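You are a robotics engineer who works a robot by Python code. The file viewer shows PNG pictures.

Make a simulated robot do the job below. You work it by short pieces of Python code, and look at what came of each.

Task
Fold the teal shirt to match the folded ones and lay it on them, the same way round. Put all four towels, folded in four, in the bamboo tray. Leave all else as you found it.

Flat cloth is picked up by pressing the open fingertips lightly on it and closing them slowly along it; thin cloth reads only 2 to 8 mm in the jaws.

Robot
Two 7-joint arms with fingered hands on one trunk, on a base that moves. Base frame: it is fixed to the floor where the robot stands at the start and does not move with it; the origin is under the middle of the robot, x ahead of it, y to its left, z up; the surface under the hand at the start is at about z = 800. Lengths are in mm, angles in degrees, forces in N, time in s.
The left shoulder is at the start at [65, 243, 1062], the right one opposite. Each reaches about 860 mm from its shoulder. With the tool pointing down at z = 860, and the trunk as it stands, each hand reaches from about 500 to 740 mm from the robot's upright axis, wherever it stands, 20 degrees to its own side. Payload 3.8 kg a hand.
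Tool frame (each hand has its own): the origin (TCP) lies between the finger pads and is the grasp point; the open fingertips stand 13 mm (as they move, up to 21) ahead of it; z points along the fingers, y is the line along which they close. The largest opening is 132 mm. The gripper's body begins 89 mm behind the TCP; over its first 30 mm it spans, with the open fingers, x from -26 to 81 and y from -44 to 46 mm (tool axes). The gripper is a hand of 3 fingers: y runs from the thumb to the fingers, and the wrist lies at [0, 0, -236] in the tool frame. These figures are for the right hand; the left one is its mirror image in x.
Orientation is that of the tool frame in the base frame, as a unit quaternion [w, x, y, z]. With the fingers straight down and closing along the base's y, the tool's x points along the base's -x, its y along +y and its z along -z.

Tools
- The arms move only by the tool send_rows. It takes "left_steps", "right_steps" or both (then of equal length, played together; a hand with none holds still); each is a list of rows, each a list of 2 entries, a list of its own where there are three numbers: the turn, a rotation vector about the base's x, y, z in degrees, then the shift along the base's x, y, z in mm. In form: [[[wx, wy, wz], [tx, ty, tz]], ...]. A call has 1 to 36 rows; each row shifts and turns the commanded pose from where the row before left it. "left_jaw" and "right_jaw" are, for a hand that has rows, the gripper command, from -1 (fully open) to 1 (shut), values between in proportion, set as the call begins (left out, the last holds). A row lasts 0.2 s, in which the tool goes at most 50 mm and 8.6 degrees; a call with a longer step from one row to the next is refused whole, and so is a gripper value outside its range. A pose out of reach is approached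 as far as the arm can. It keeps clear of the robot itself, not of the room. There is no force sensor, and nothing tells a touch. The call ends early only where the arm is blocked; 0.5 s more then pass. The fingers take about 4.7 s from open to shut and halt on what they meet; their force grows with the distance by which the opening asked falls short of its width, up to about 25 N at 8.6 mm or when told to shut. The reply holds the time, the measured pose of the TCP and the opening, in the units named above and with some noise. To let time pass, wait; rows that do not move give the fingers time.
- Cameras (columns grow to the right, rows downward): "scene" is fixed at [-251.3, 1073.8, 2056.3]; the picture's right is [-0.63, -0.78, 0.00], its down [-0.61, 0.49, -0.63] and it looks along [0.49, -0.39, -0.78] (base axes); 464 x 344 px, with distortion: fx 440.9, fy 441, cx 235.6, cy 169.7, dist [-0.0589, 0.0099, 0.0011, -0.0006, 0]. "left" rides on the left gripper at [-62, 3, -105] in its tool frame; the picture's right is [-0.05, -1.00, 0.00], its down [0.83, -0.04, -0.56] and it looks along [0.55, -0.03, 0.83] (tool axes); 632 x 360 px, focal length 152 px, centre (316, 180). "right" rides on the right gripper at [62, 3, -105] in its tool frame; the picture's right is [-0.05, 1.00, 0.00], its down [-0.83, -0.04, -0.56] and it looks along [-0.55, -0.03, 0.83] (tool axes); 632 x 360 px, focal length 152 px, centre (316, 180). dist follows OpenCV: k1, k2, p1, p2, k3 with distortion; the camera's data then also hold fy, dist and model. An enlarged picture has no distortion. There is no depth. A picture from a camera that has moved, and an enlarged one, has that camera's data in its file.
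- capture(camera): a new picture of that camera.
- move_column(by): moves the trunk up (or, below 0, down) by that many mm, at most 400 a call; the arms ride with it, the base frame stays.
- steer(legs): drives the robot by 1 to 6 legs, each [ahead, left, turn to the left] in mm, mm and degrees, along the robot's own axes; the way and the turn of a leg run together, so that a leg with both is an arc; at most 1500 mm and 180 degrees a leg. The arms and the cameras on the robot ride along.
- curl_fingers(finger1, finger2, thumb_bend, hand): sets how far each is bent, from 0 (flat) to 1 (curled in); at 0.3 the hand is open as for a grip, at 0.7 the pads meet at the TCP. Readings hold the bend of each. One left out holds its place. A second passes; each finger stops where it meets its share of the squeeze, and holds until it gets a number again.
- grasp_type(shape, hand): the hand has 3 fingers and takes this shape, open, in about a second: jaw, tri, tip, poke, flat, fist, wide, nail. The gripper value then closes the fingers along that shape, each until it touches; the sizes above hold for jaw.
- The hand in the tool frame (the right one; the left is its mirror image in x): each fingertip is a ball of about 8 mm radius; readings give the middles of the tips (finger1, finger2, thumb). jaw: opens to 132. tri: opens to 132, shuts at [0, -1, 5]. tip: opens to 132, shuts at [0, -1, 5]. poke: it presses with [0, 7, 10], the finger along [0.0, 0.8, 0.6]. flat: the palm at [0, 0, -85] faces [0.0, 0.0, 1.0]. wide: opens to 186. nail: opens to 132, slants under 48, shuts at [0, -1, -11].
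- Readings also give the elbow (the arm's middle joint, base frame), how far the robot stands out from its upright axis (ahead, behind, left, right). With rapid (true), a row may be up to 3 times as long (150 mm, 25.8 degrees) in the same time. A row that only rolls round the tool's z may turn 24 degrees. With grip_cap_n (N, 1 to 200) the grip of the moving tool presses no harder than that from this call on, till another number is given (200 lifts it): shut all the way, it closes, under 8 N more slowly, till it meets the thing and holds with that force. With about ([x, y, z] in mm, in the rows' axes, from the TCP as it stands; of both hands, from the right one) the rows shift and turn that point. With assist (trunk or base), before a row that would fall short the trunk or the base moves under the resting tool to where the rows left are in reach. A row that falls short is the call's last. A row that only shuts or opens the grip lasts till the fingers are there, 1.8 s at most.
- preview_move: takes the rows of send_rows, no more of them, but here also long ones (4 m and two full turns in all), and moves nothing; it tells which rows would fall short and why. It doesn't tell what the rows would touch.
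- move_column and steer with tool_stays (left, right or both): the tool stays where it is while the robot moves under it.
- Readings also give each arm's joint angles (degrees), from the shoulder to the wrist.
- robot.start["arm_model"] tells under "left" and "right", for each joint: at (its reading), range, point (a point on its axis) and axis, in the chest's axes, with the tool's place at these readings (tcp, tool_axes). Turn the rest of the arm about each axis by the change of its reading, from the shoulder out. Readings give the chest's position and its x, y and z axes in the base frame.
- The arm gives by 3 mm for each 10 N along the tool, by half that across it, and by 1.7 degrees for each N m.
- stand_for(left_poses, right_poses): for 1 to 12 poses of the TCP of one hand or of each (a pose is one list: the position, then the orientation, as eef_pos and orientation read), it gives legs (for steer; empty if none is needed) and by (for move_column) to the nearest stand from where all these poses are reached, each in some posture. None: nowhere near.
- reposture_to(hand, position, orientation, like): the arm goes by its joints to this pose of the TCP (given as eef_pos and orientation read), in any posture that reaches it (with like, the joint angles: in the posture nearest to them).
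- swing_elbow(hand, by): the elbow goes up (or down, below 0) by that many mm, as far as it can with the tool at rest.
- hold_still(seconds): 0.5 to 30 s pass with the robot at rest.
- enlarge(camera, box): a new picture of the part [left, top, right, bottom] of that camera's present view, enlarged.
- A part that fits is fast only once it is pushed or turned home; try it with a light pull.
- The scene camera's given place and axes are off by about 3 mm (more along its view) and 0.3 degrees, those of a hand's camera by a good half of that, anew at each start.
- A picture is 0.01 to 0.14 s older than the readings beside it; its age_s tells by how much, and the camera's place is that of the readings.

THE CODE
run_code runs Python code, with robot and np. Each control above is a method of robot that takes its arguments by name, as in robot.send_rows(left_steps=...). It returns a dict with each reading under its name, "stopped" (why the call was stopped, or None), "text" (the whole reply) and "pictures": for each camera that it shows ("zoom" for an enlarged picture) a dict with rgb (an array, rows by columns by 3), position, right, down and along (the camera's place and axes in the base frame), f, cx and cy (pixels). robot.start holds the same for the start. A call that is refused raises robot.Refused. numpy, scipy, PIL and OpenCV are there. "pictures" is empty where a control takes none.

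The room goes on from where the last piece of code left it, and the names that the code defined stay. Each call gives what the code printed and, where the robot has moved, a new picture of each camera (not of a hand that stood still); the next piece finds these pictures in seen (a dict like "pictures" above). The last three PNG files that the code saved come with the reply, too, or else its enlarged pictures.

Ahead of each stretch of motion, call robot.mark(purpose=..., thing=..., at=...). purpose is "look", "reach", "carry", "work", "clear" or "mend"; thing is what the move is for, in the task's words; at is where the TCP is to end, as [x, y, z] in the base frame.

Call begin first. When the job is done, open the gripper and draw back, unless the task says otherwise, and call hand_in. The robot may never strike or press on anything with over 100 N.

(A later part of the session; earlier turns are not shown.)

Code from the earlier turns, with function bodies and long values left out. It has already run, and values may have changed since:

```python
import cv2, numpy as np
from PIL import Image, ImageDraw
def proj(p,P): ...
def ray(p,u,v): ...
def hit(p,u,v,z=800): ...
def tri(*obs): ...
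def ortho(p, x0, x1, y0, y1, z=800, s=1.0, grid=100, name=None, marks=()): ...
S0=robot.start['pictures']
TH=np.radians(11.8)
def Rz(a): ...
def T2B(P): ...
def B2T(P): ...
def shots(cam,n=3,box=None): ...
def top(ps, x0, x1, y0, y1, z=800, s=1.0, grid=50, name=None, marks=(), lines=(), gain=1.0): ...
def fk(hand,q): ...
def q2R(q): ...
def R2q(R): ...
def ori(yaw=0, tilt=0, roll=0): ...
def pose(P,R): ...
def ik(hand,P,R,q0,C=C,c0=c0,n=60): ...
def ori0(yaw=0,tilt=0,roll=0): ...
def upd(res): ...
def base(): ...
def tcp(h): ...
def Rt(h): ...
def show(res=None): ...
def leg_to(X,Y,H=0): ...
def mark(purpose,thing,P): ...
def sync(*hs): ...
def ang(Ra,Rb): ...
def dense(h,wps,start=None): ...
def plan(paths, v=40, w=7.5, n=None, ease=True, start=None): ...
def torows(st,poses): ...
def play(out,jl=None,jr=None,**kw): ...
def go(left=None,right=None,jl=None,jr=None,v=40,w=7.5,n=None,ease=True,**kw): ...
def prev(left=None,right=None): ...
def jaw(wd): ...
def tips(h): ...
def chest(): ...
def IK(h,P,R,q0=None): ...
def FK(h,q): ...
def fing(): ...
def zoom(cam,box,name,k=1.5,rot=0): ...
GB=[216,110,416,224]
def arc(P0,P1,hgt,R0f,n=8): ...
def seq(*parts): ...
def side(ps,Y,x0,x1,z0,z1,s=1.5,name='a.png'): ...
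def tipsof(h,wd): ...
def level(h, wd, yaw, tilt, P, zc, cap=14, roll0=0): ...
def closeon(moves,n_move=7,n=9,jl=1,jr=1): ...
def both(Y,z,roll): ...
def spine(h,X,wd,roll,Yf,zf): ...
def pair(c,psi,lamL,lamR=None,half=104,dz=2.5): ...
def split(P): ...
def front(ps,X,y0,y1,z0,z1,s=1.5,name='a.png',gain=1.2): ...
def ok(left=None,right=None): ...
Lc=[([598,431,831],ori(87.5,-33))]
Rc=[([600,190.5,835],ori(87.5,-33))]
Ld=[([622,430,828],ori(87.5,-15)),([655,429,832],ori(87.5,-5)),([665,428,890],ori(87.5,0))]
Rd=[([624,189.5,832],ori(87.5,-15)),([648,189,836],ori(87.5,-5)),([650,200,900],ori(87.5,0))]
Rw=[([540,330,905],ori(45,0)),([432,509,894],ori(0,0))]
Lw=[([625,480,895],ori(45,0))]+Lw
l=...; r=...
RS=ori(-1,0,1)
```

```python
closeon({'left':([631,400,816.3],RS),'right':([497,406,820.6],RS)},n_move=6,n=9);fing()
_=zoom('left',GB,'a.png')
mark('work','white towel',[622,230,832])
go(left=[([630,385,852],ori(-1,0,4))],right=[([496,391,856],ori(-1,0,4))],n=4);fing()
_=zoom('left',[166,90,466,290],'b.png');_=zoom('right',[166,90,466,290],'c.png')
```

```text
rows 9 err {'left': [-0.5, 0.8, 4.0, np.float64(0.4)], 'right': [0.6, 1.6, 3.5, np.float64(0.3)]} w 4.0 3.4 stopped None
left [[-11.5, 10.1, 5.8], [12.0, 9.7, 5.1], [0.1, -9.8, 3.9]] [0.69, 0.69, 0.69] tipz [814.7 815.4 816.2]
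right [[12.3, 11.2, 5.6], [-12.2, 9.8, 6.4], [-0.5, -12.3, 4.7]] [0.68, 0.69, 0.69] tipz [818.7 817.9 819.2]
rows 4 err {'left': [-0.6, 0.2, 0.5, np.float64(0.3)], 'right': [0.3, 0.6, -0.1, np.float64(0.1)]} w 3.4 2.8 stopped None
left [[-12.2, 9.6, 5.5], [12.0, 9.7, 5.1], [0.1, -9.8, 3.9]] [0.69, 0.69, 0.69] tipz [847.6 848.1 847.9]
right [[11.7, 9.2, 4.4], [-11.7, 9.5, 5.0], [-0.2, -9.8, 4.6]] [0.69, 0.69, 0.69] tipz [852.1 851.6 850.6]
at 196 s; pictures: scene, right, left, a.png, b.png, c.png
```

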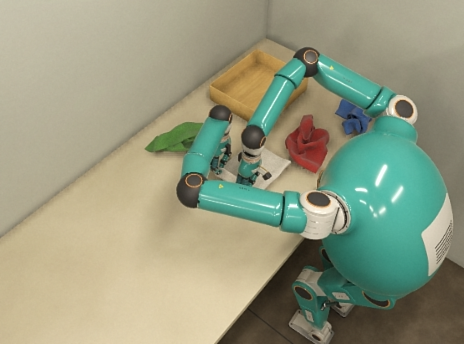

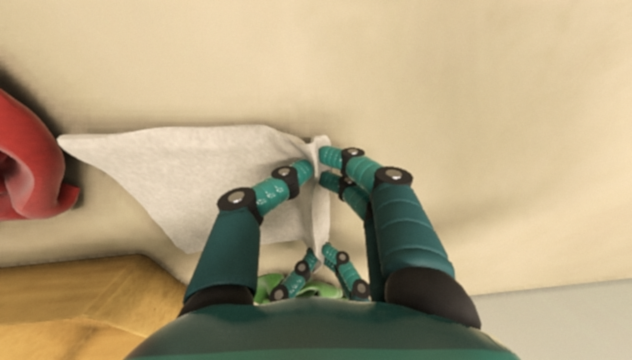

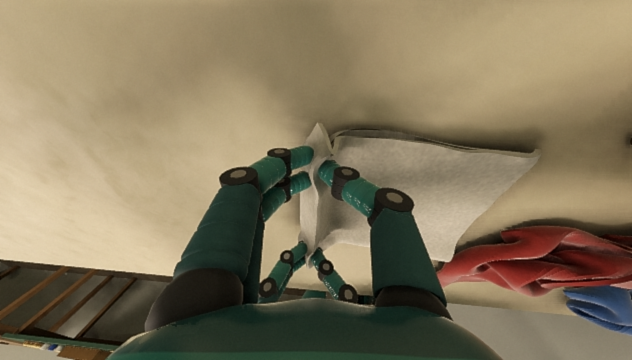

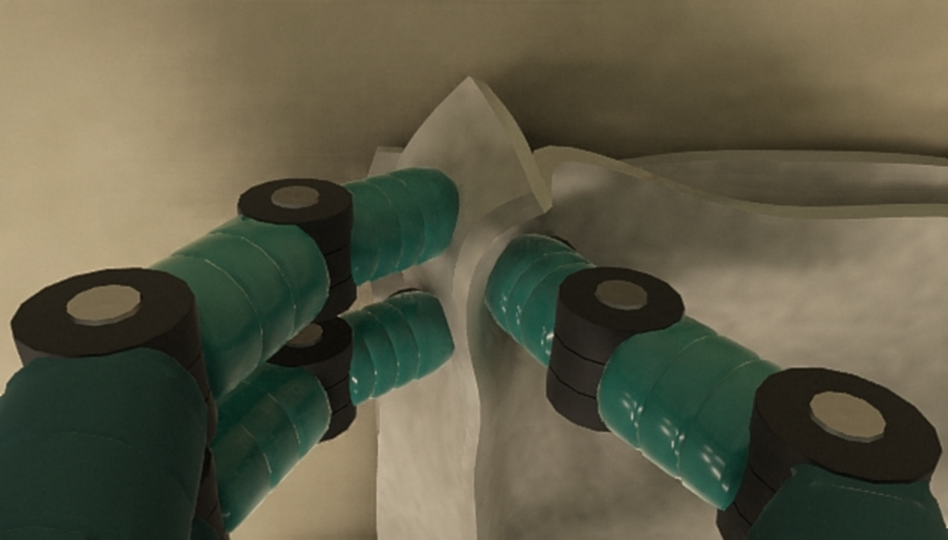

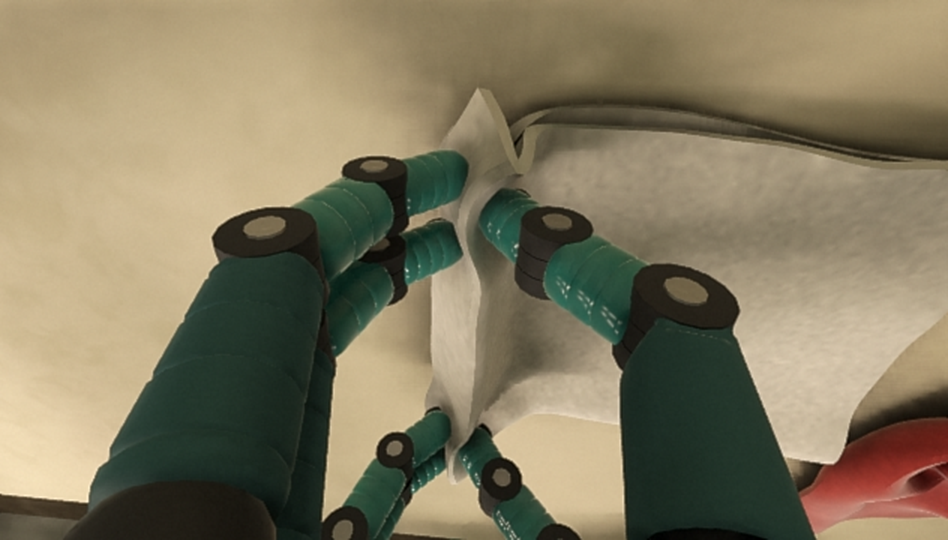

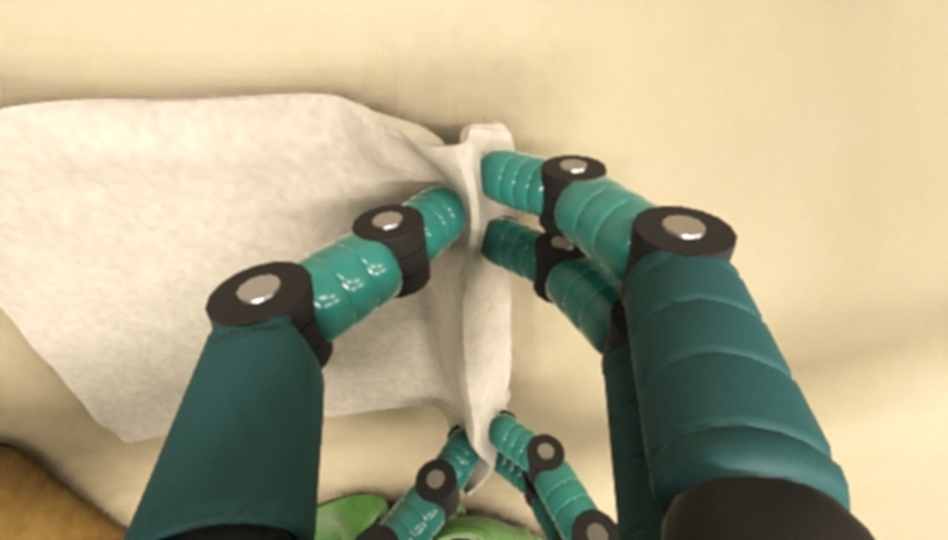

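```python
Lw=[([627,345,886],ori(-1,0,10)),([624,305,894],ori(-2,0,15)),([621,265,866],ori(-2,0,21)),([619,237,831],ori(-2,0,25))]
Rw=[([492,349,890],ori(-1,0,10)),([487,308,898],ori(-2,0,15)),([483,267,870],ori(-2,0,21)),([480,238,835],ori(-2,0,25))]
Lc=[([619,236,835],ori(-2,0,25))];Rc=[([480,237,839],ori(-2,0,25))]
Ld=[([618,214,833],ori(-2,0,12)),([617,190,837],ori(-2,0,4)),([620,195,900],ori(0,0,0))];Rd=[([479,216,837],ori(-2,0,12)),([478,198,842],ori(-2,0,4)),([480,200,904],ori(0,0,0))]
if ok(Lw+Lc+Ld,Rw+Rc+Rd):
    go(left=Lw,right=Rw,v=24);fing()
    _=zoom('left',[166,90,466,290],'a.png');_=zoom('right',[166,90,466,290],'b.png')
```

```text
rows 10 err {'left': [-3.0, -0.7, 2.3, np.float64(0.3)], 'right': [2.5, 1.5, 3.2, np.float64(0.6)]} w 3.4 2.5 stopped None
left [[-12.1, 9.6, 5.6], [12.1, 11.5, 5.5], [0.3, -8.7, 3.1]] [0.68, 0.68, 0.69] tipz [832.  833.4 826.8]
right [[11.7, 9.2, 4.4], [-11.6, 10.2, 6.0], [-0.4, -8.9, 3.7]] [0.69, 0.69, 0.69] tipz [838.2 837.1 831. ]
at 198 s; pictures: scene, right, left, a.png, b.png
```

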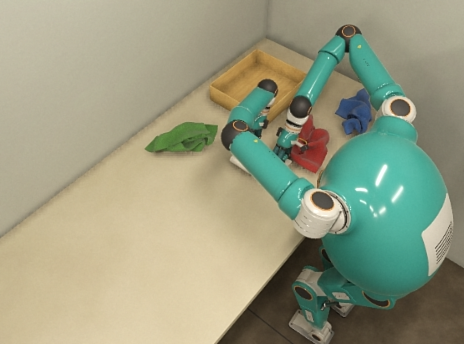

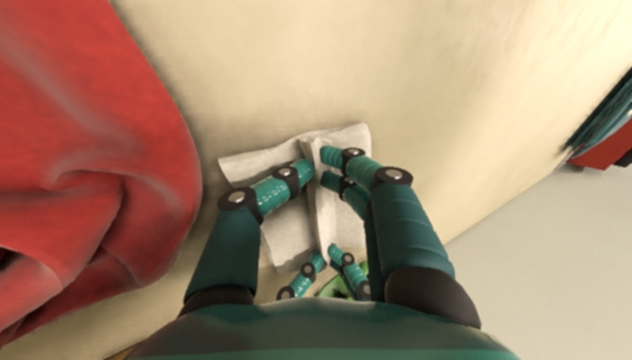

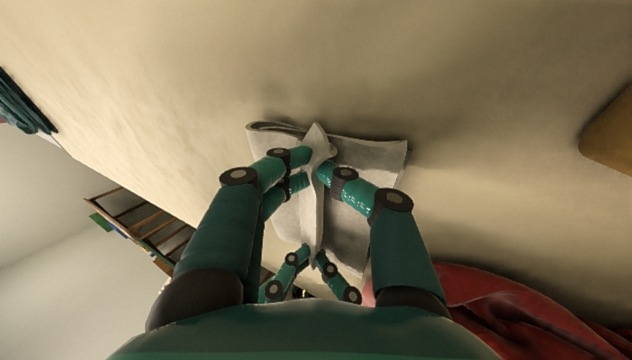

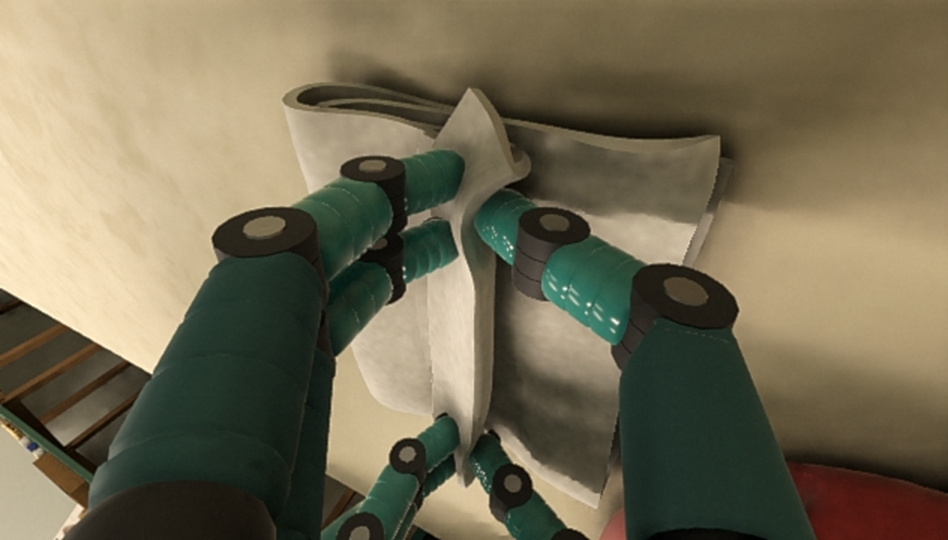

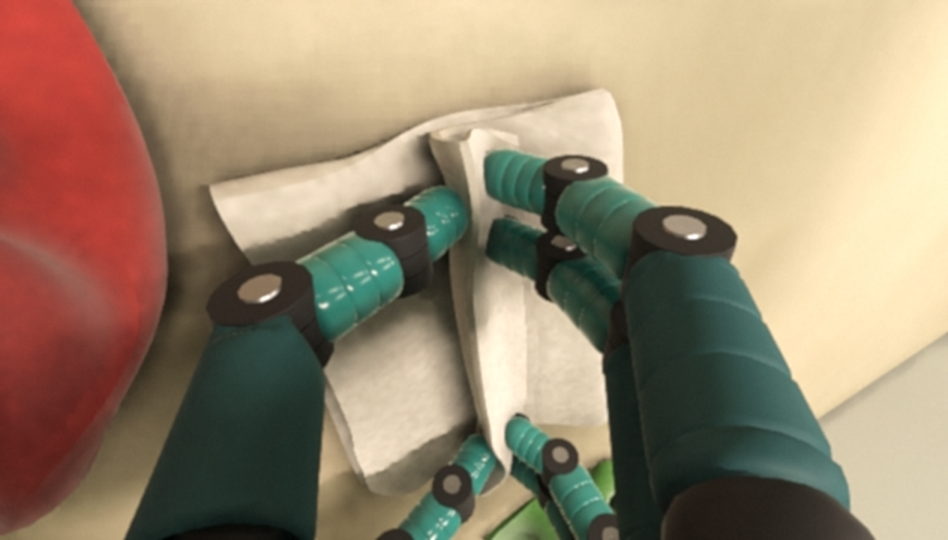

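```python
mark('clear','white towel',[557,300,900])
Lc=[([617,236,838],ori(-2,0,25))];Rc=[([482,237,842],ori(-2,0,25))]
Ld=[([617,214,836],ori(-2,0,12)),([617,190,839],ori(-2,0,4)),([622,200,900],ori(0,0,0)),([620,330,930],ori(0,0,0)),([580,520,950],ori(0,0,0))]
Rd=[([481,216,840],ori(-2,0,12)),([480,198,844],ori(-2,0,4)),([480,205,904],ori(0,0,0)),([490,250,910],ori(0,0,-5)),([555,300,900],ori(-2,0,-15))]
if ok(Lc+Ld,Rc+Rd):
    play(seq(({'left':Lc,'right':Rc},dict(n=4,ease=False)),({'left':Ld[:2],'right':Rd[:2]},dict(n=5,ease=False)),({'left':Ld[2:],'right':Rd[2:]},dict(v=36))),jl=jaw(40),jr=jaw(40))
    r=shots('right',3,(100,0,532,300));l=shots('left',3,(316,0,632,300))
    _=top(r,420,720,120,400,z=818,s=3,name='a.png',marks=tips('right'))
    _=top(l,420,720,120,400,z=814,s=3,name='b.png')
```

```text
rows 22 err {'left': [-0.4, 0.4, -0.1, np.float64(0.2)], 'right': [-0.0, 0.0, 0.1, np.float64(0.2)]} w 41.9 40.0 stopped None
at 203 s; pictures: scene, right, left, a.png, b.png
```

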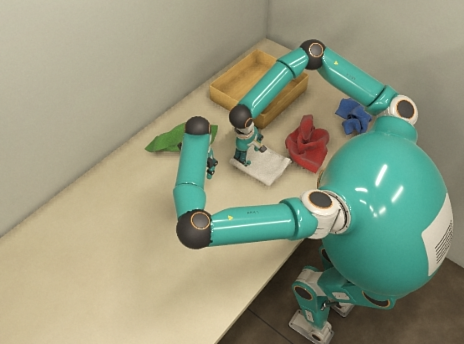

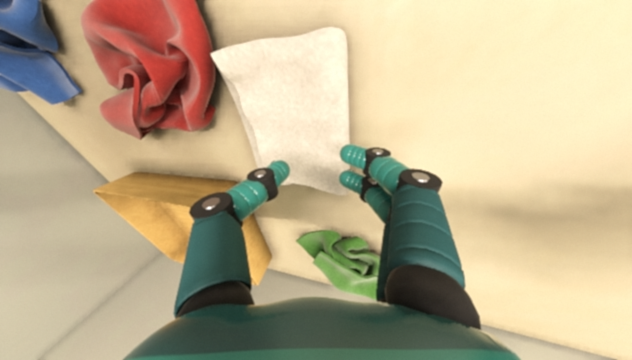

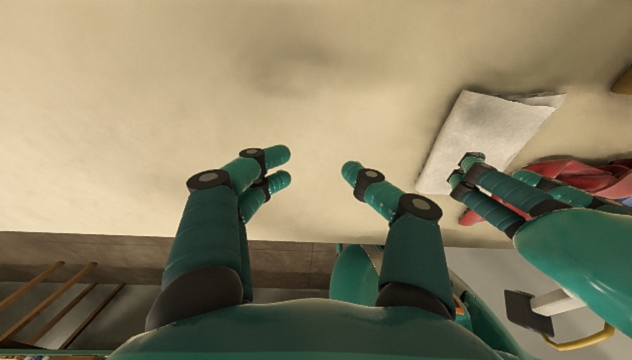

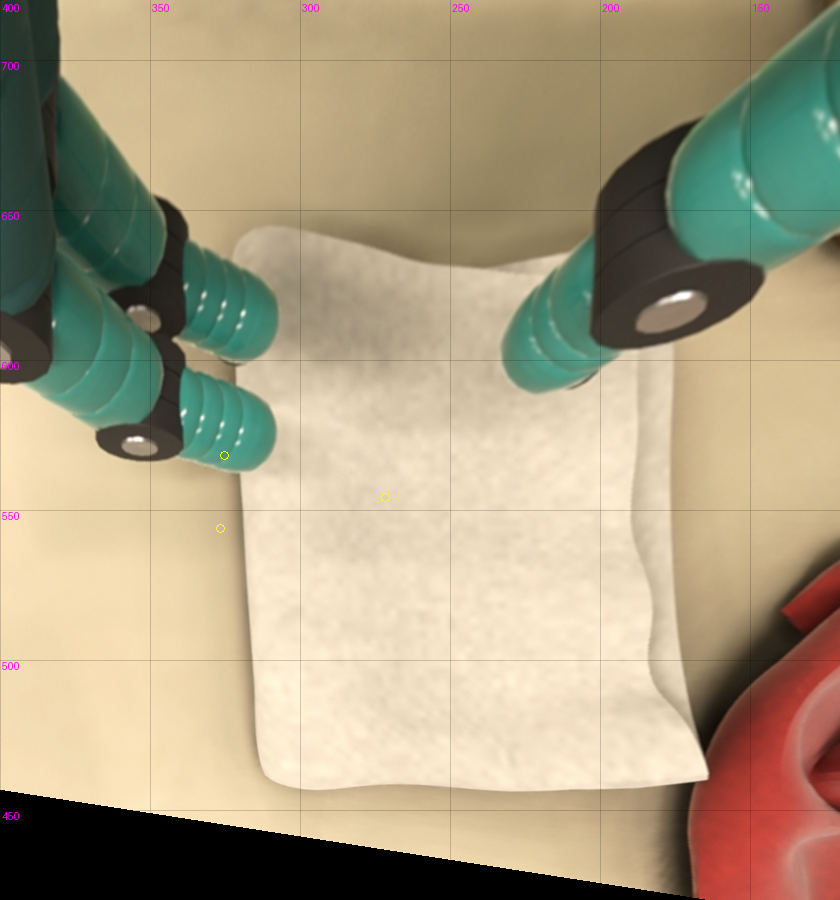

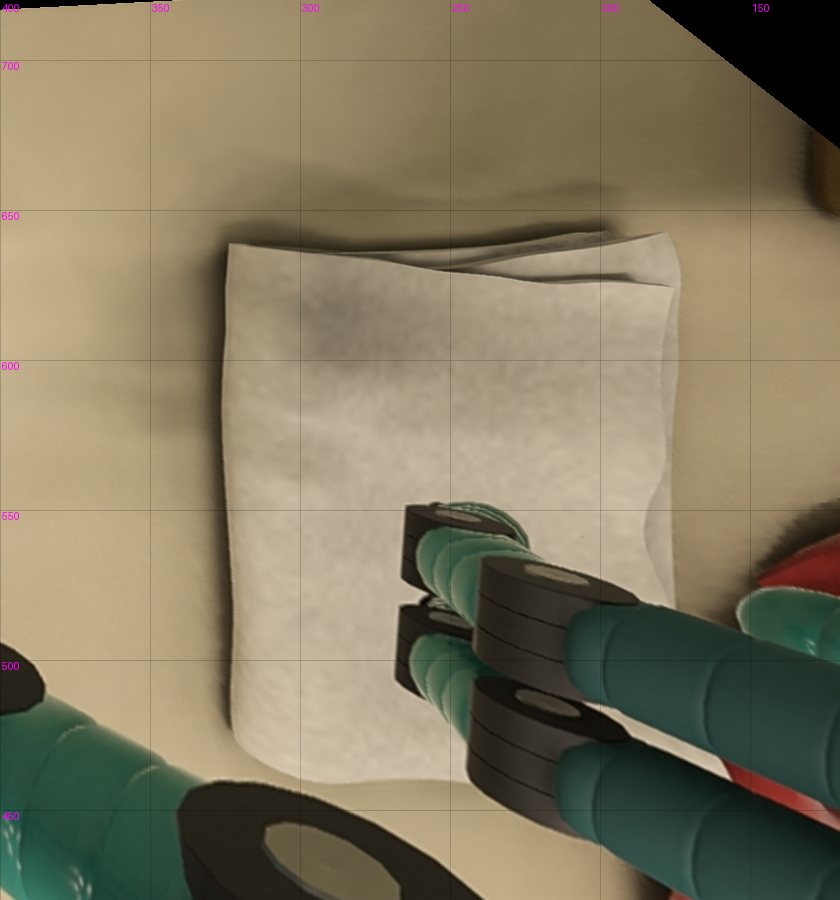

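```python
def topdigit(P,wd,R,digit):
    # TCP pose such that the given digit ('t' thumb or 'f' fingers) has its tip centre at P
    f=(Rz(-TH)@R)@(np.array([0,-(wd/2+8),4.]) if digit=='t' else np.array([0,wd/2+8,5.]));return (np.array(P,float)-f,R)
mark('reach','white towel',[550,305,823])
g0=topdigit([550,278,825],40,ori(-2,0,-14),'t');print(g0[0])
go(right=[(g0[0]+[0,0,18],g0[1]),g0],n=7);fing()
```

```text
[550.97718591 306.11941774 822.11149625]
rows 7 err {'right': [-0.0, 0.9, 0.8, np.float64(0.2)]} w 41.9 40.0 stopped None
left [[-11.9, 28.0, 4.6], [12.1, 28.7, 4.4], [0.4, -30.8, 4.4]] [0.58, 0.58, 0.57] tipz [945.5 945.7 945.5]
right [[12.0, 28.1, 4.6], [-12.2, 27.7, 4.7], [0.0, -28.3, 4.4]] [0.58, 0.58, 0.58] tipz [811.4 811.6 825.6]
at 204 s; pictures: scene, right
```

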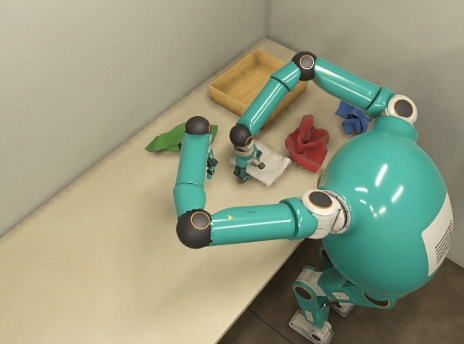

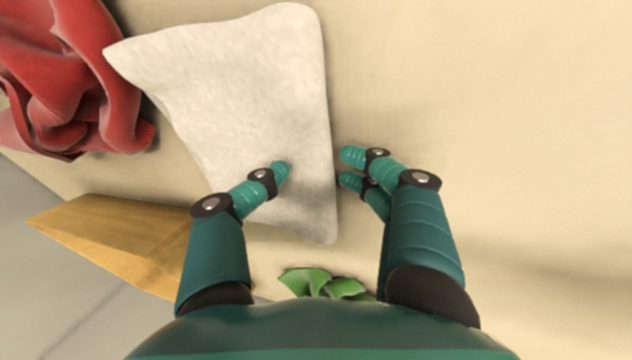

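```python
o={'right':[topdigit([550,278,823.5],wd,ori(-2,0,roll),'t') for wd,roll in zip((32,26,21,16,12,10,10,10),(-17,-20,-23,-26,-28,-28,-28,-28))]}
play(o,jr=1);fing()
_=zoom('right',[166,60,466,260],'a.png')
mark('carry','white towel',[772,-79,835])
Rw=[([552,275,860],ori(-2,0,-28)),([570,235,930],ori(-1,0,-30)),([620,170,1010],ori(0,0,-32))]
if ok(right=Rw): go(right=Rw,v=30)
fing()
_=zoom('scene',[200,60,340,180],'b.png',2);_=zoom('right',[116,40,516,280],'c.png')
```

```text
rows 8 err {'right': [-0.3, 0.9, 0.7, np.float64(0.2)]} w 41.9 7.4 stopped None
left [[-11.9, 28.0, 4.6], [12.1, 28.7, 4.4], [0.4, -30.8, 4.4]] [0.58, 0.58, 0.57] tipz [945.5 945.7 945.5]
right [[11.9, 11.8, 7.6], [-12.2, 7.6, 7.8], [1.3, -22.8, 6.5]] [0.67, 0.69, 0.63] tipz [809.1 811.4 826.6]
rows 10 err {'right': [-0.1, -0.2, 0.8, np.float64(0.2)]} w 41.9 7.4 stopped None
left [[-11.9, 28.0, 4.6], [12.1, 28.7, 4.4], [0.4, -30.8, 4.4]] [0.58, 0.58, 0.57] tipz [945.4 945.6 945.4]
right [[12.4, 6.8, 5.0], [-11.8, 5.6, 5.4], [0.5, -17.3, 3.9]] [0.7, 0.71, 0.64] tipz [1002.9 1003.3 1016.6]
at 210 s; pictures: scene, right, a.png, b.png, c.png
```

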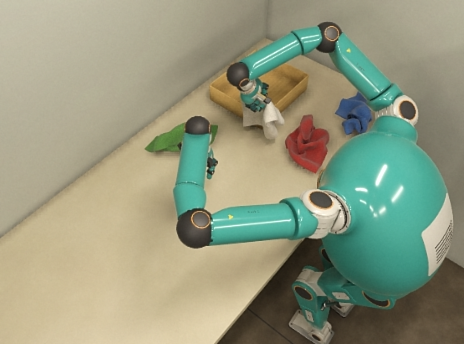

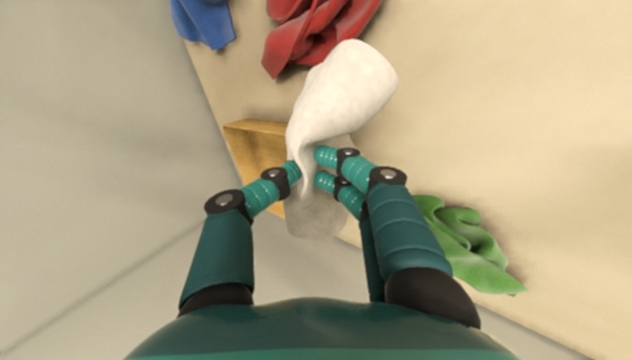

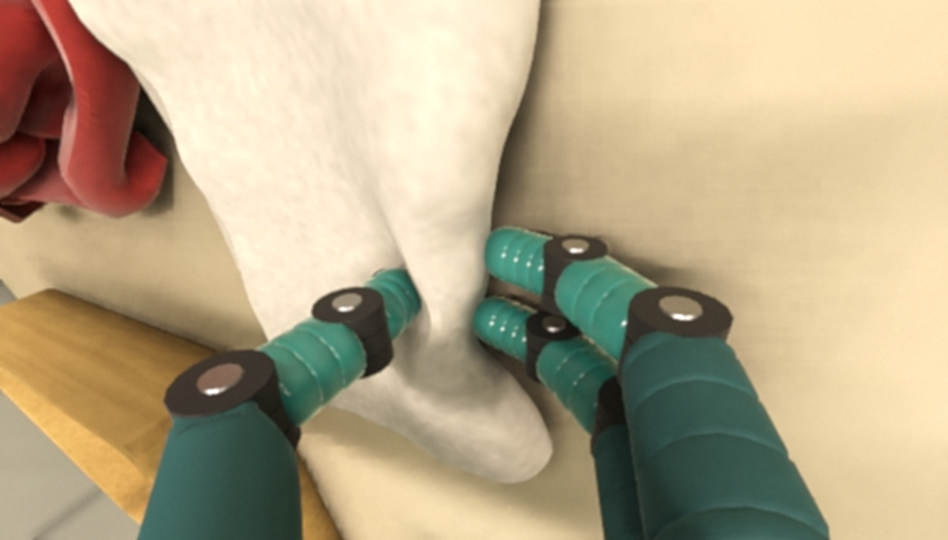

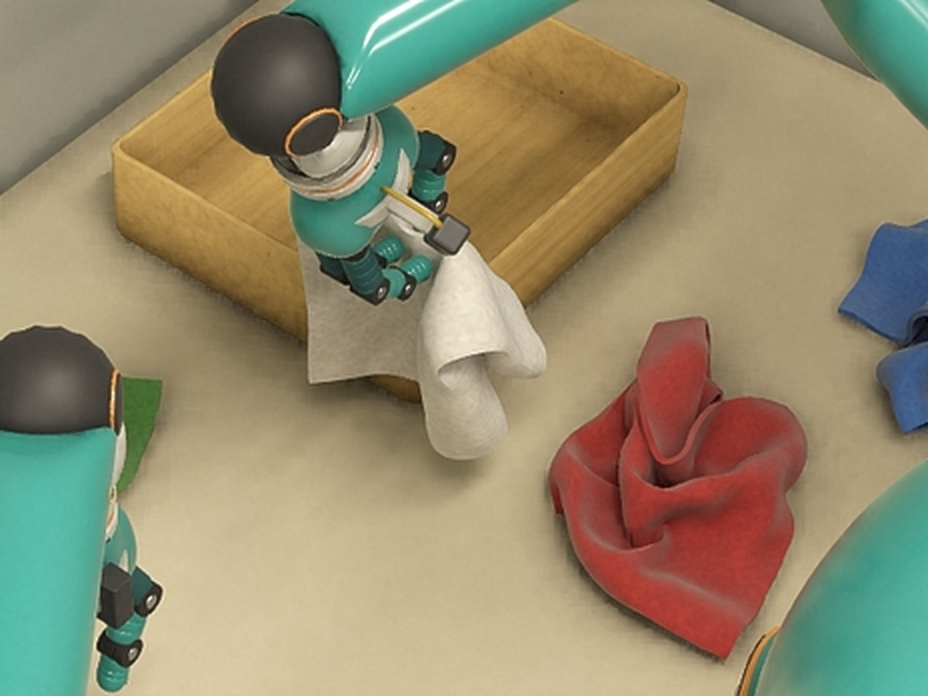

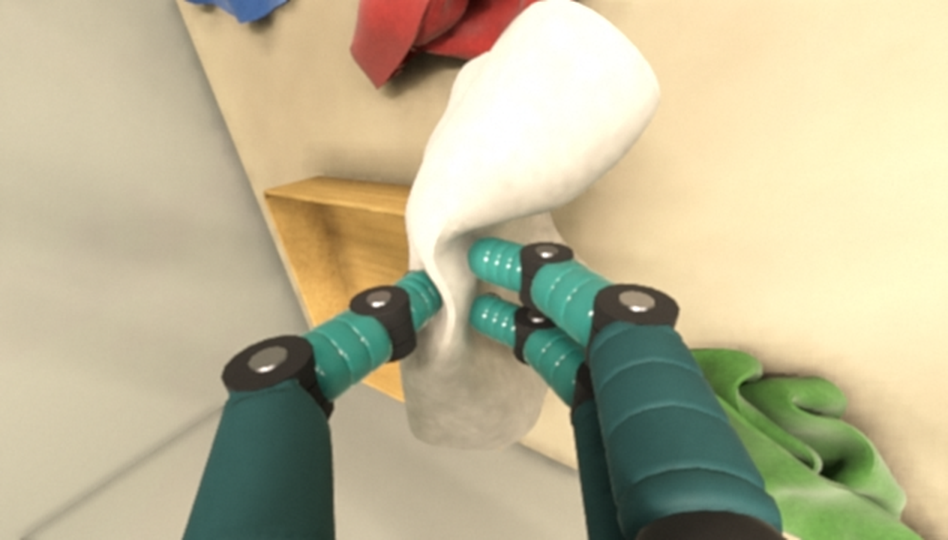

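```python
pb=robot.enlarge(camera='scene',box=[200,60,340,180])['pictures']['zoom']
def hitX(p,u,v,X):
    d=B2T(ray(p,u,v));o=B2T(p['position']);return o+d*(X-o[0])/d[0]
def hitY(p,u,v,Y):
    d=B2T(ray(p,u,v));o=B2T(p['position']);return o+d*(Y-o[1])/d[1]
for nm,(u,v),Xs in(('near',(462,457),(560,580,600)),('far',(310,382),(650,670,690)),('right',(545,368),(580,600,620))):
    print(nm,[hitX(pb,u/2,v/2,X).round(0).tolist() for X in Xs])
l=robot.capture(camera='left')['pictures']['left'];Image.fromarray(l['rgb']).resize((1264,720)).save('a.png')
show()
```

```text
near [[560.0, 190.0, 894.0], [580.0, 159.0, 855.0], [600.0, 128.0, 815.0]]
far [[650.0, 230.0, 934.0], [670.0, 204.0, 901.0], [690.0, 178.0, 868.0]]
right [[580.0, 68.0, 865.0], [600.0, 34.0, 826.0], [620.0, -0.0, 786.0]]
t 209.1 base [123.5 246.8   0.6] stopped None chest [ 165.  248. 1074.] pitch 26.8
left [579.9 520.1 949.9] z [ 0.  0. -1.] y [-0.  1.  0.] w 41.9 q [117.1, 87.5, -74.8, 114.7, -73.4, 92.4, -35.8] elb [ 383.  743. 1166.]
right [ 619.9  169.8 1010.8] z [ 0.   -0.53 -0.85] y [ 0.    0.85 -0.53] w 7.4 q [148.6, 34.4, -104.5, 81.3, 115.0, -106.5, -22.7] elb [ 486.   31. 1261.]
at 211 s; pictures: a.png
```

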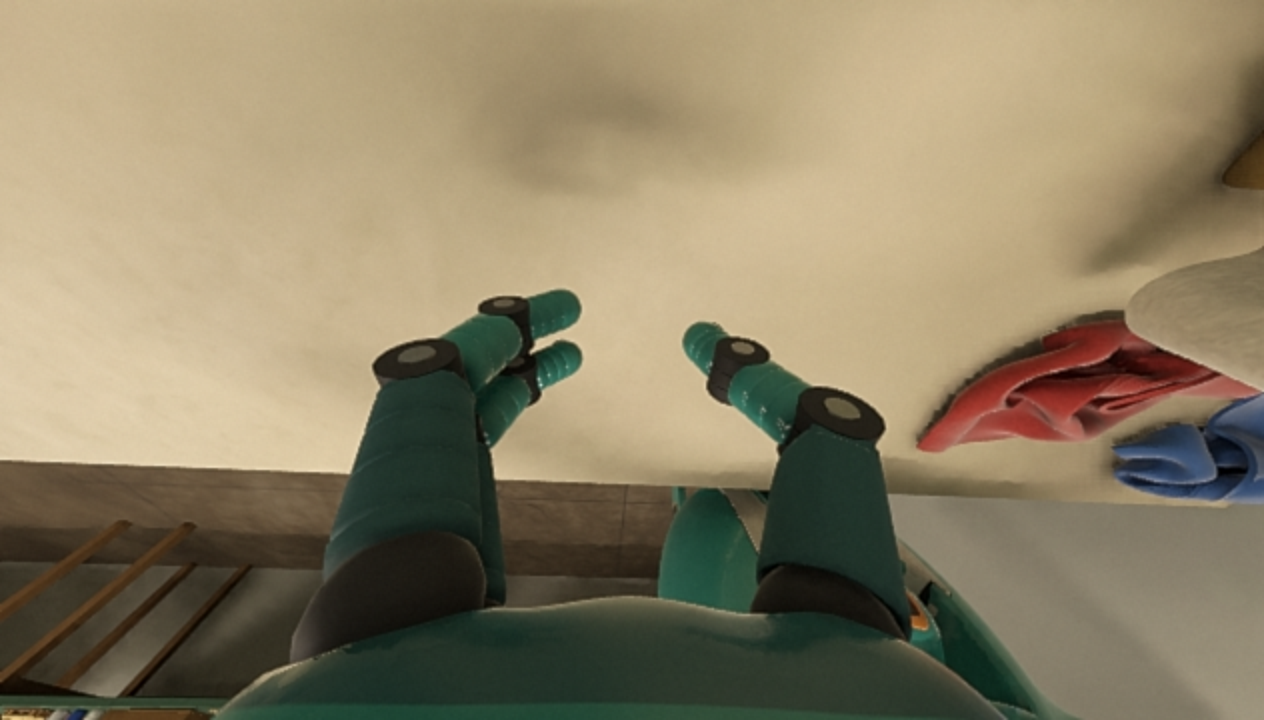

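```python
A=[([700,60,1040],ori(0,6,-33)),([768,-150,1042],ori(0,12,-35)),([772,-272,1025],ori(0,12,-36)),([773,-275,980],ori(0,10,-36))]
B=[([775,-210,968],ori(0,6,-36)),([777,-150,948],ori(0,3,-36)),([778,-110,900],ori(0,0,-35))]
D=[([778,-68,836],ori(0,0,-33))]
if ok(right=A+B+D):
    play(seq(({'right':A},dict(v=36)),({'right':B},dict(v=24))));fing()
    _=zoom('scene',[200,35,330,135],'a.png',2);_=zoom('right',[116,40,516,280],'b.png')
```

```text
rows 27 err {'right': [0.3, 0.5, -0.7, np.float64(0.3)]} w 41.9 7.4 stopped None
left [[-11.9, 28.0, 4.6], [12.1, 28.7, 4.4], [0.4, -30.8, 4.4]] [0.58, 0.58, 0.57] tipz [945.5 945.7 945.5]
right [[12.4, 6.8, 5.0], [-11.8, 5.6, 5.4], [0.4, -18.3, 3.0]] [0.7, 0.71, 0.64] tipz [891.3 891.7 907.4]
at 218 s; pictures: scene, right, a.png, b.png
```

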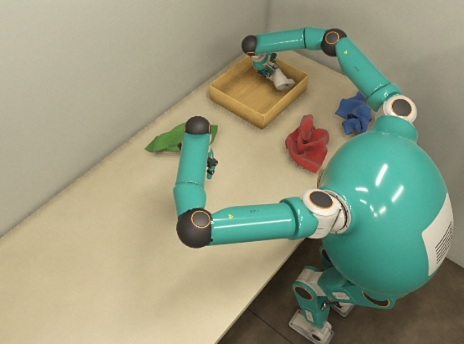

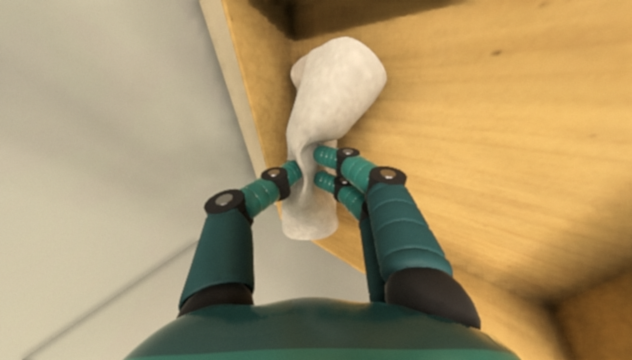

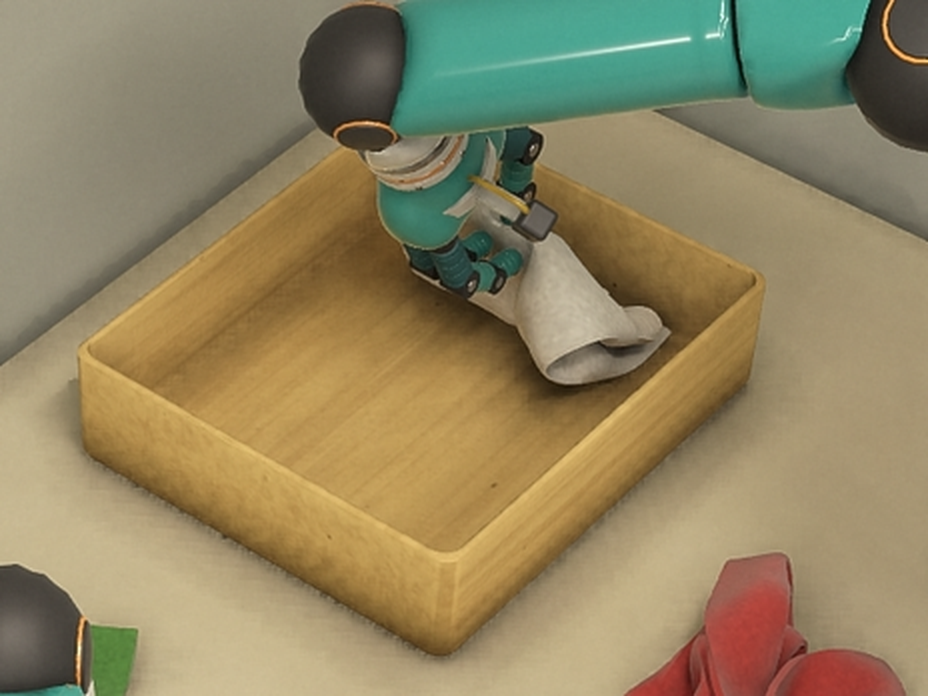

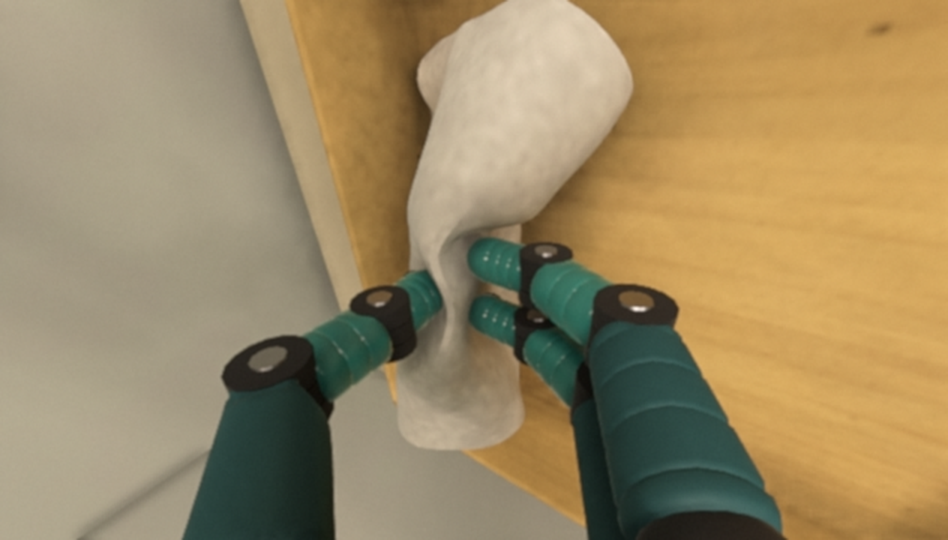

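```python
go(right=[([779,-80,868],ori(0,0,-34)),([780,-60,838],ori(0,0,-32))],v=20);fing()
_=zoom('scene',[200,35,330,135],'a.png',2);_=zoom('right',[116,20,516,280],'b.png')
```

```text
rows 6 err {'right': [0.0, 0.1, 0.5, np.float64(0.3)]} w 41.9 7.8 stopped None
left [[-11.9, 28.0, 4.6], [12.1, 28.7, 4.4], [0.4, -30.8, 4.4]] [0.58, 0.58, 0.57] tipz [945.6 945.8 945.6]
right [[12.4, 6.8, 5.0], [-11.8, 5.6, 5.4], [0.0, -17.2, 3.3]] [0.7, 0.71, 0.64] tipz [830.6 830.9 844.9]
at 220 s; pictures: scene, right, a.png, b.png
```

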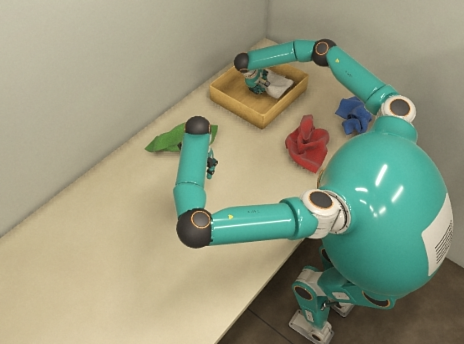

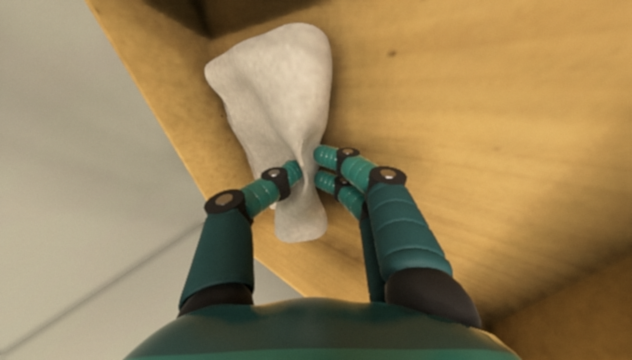

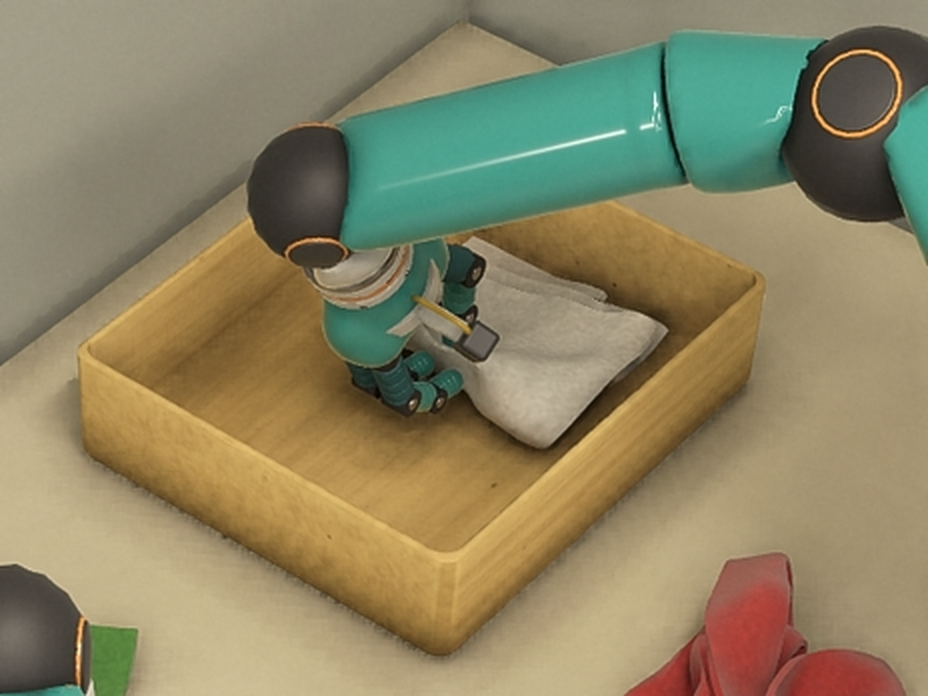

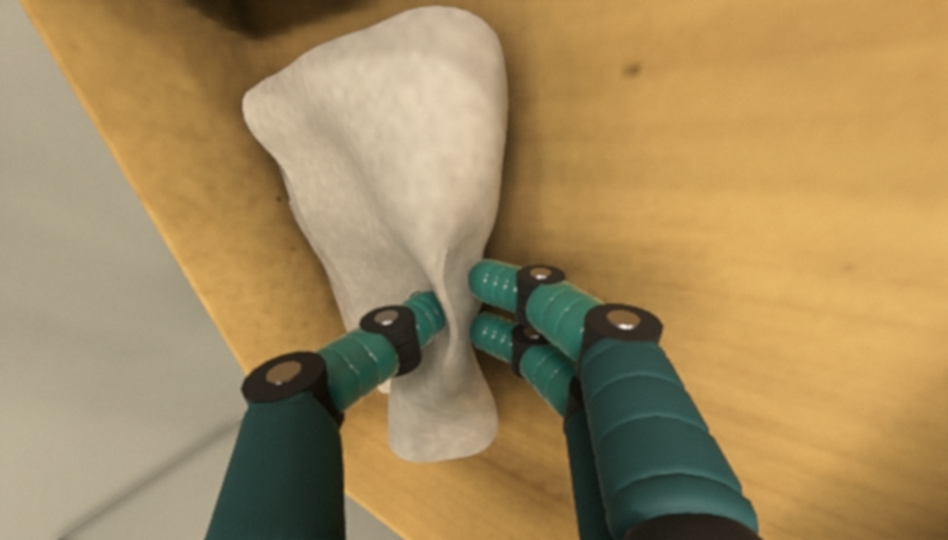

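```python
mark('clear','white towel',[740,-20,960])
play(seq(({'right':[([780,-58,841],ori(0,0,-30))]},dict(n=4,ease=False)),({'right':[([780,-42,856],ori(0,0,-20)),([775,-35,905],ori(0,0,-8)),([740,-20,960],ori(0,0,0))]},dict(v=26))),jr=jaw(38))
r=shots('right',3,(0,0,632,300))
_=top(r,620,960,-240,130,z=820,s=2.5,name='a.png')
_=zoom('scene',[200,35,330,135],'b.png',2)
```

```text
rows 12 err {'right': [-0.3, 0.8, 0.5, np.float64(0.2)]} w 41.9 38.4 stopped None
at 222 s; pictures: scene, right, a.png, b.png
```

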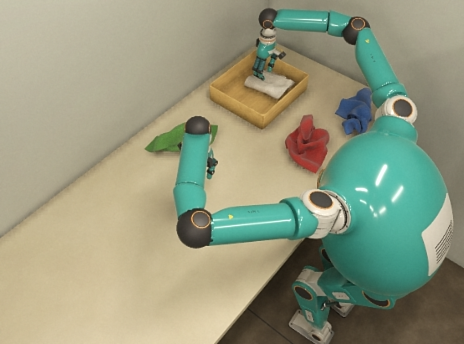

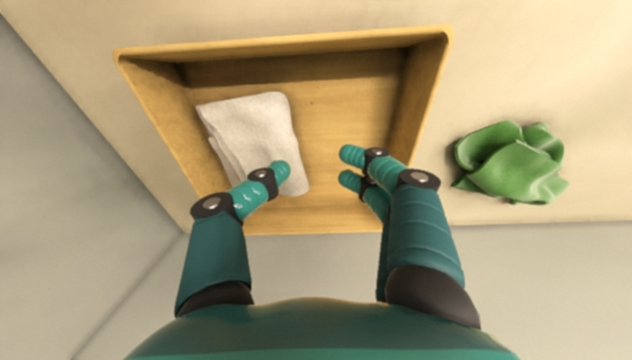

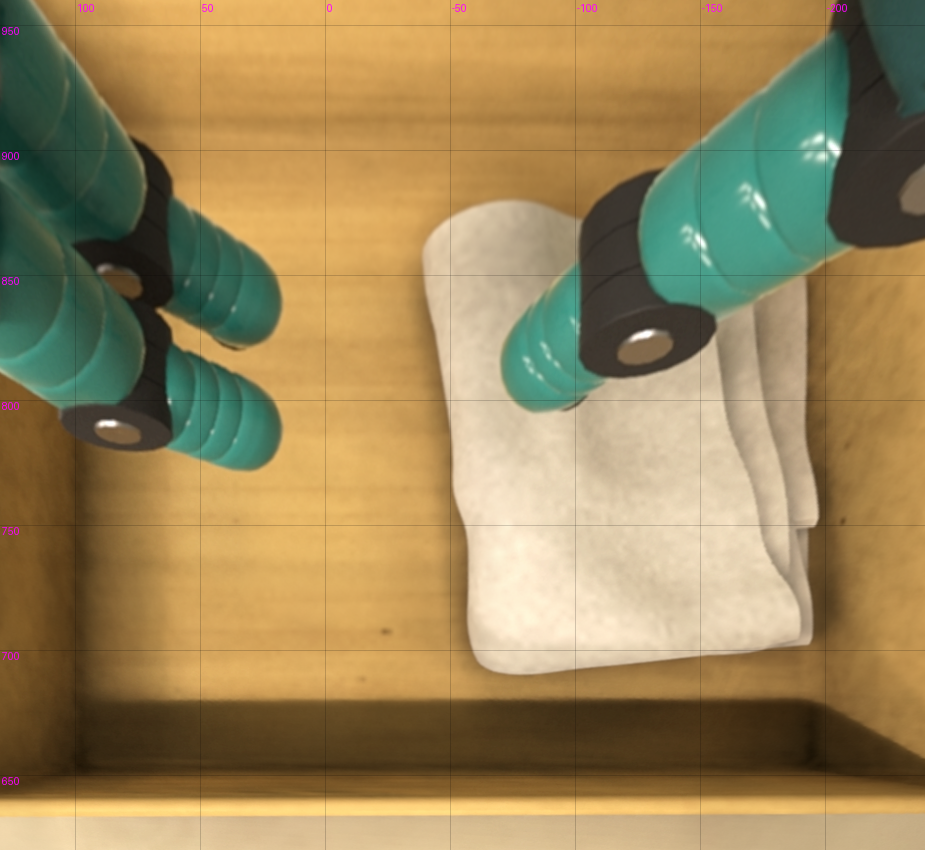

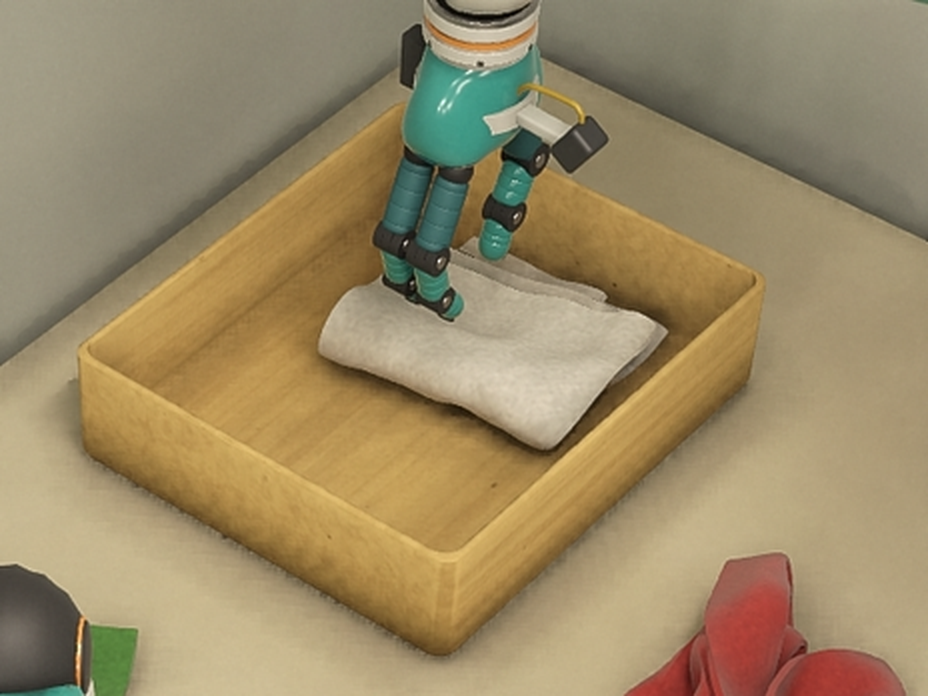

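```python
mark('reach','red towel',[395,140,900])
Rw=[([600,60,965],ori(-60,0)),([447,125,925],ori(-128,0))]
if ok(right=Rw):
    go(right=Rw,jr=jaw(36),v=38)
    res=upd(robot.steer(legs=[leg_to(70,262,0)]));show();sync()
    r=shots('right',3,(0,0,632,300))
    _=top(r,320,620,-120,220,z=809,s=3,name='a.png',marks=tips('right'))
    sc=shots('scene',6,(215,50,310,125))
    _=top(sc,660,930,-240,20,z=822,s=3.5,name='b.png')
    _=zoom('scene',[232,58,310,116],'c.png',2.5)
```

```text
rows 20 err {'right': [-0.3, 0.2, 0.8, np.float64(0.3)]} w 41.9 36.0 stopped None
t 228.6 base [ 68.6 261.5  -0.4] stopped None chest [ 113.  263. 1075.] pitch 26.8
left [530.9 531.1 949.7] z [ 0.  0. -1.] y [0.01 1.   0.  ] w 41.9 q [117.1, 87.6, -74.8, 114.7, -73.4, 92.4, -35.8] elb [ 336.  756. 1166.]
right [393.8 137.4 925.2] z [-0. -0. -1.] y [ 0.78 -0.62 -0.  ] w 36.0 q [151.2, 69.4, -105.9, 139.6, 113.5, -67.1, 128.4] elb [ 367. -141. 1267.]
at 229 s; pictures: scene, right, left, a.png, b.png, c.png
```

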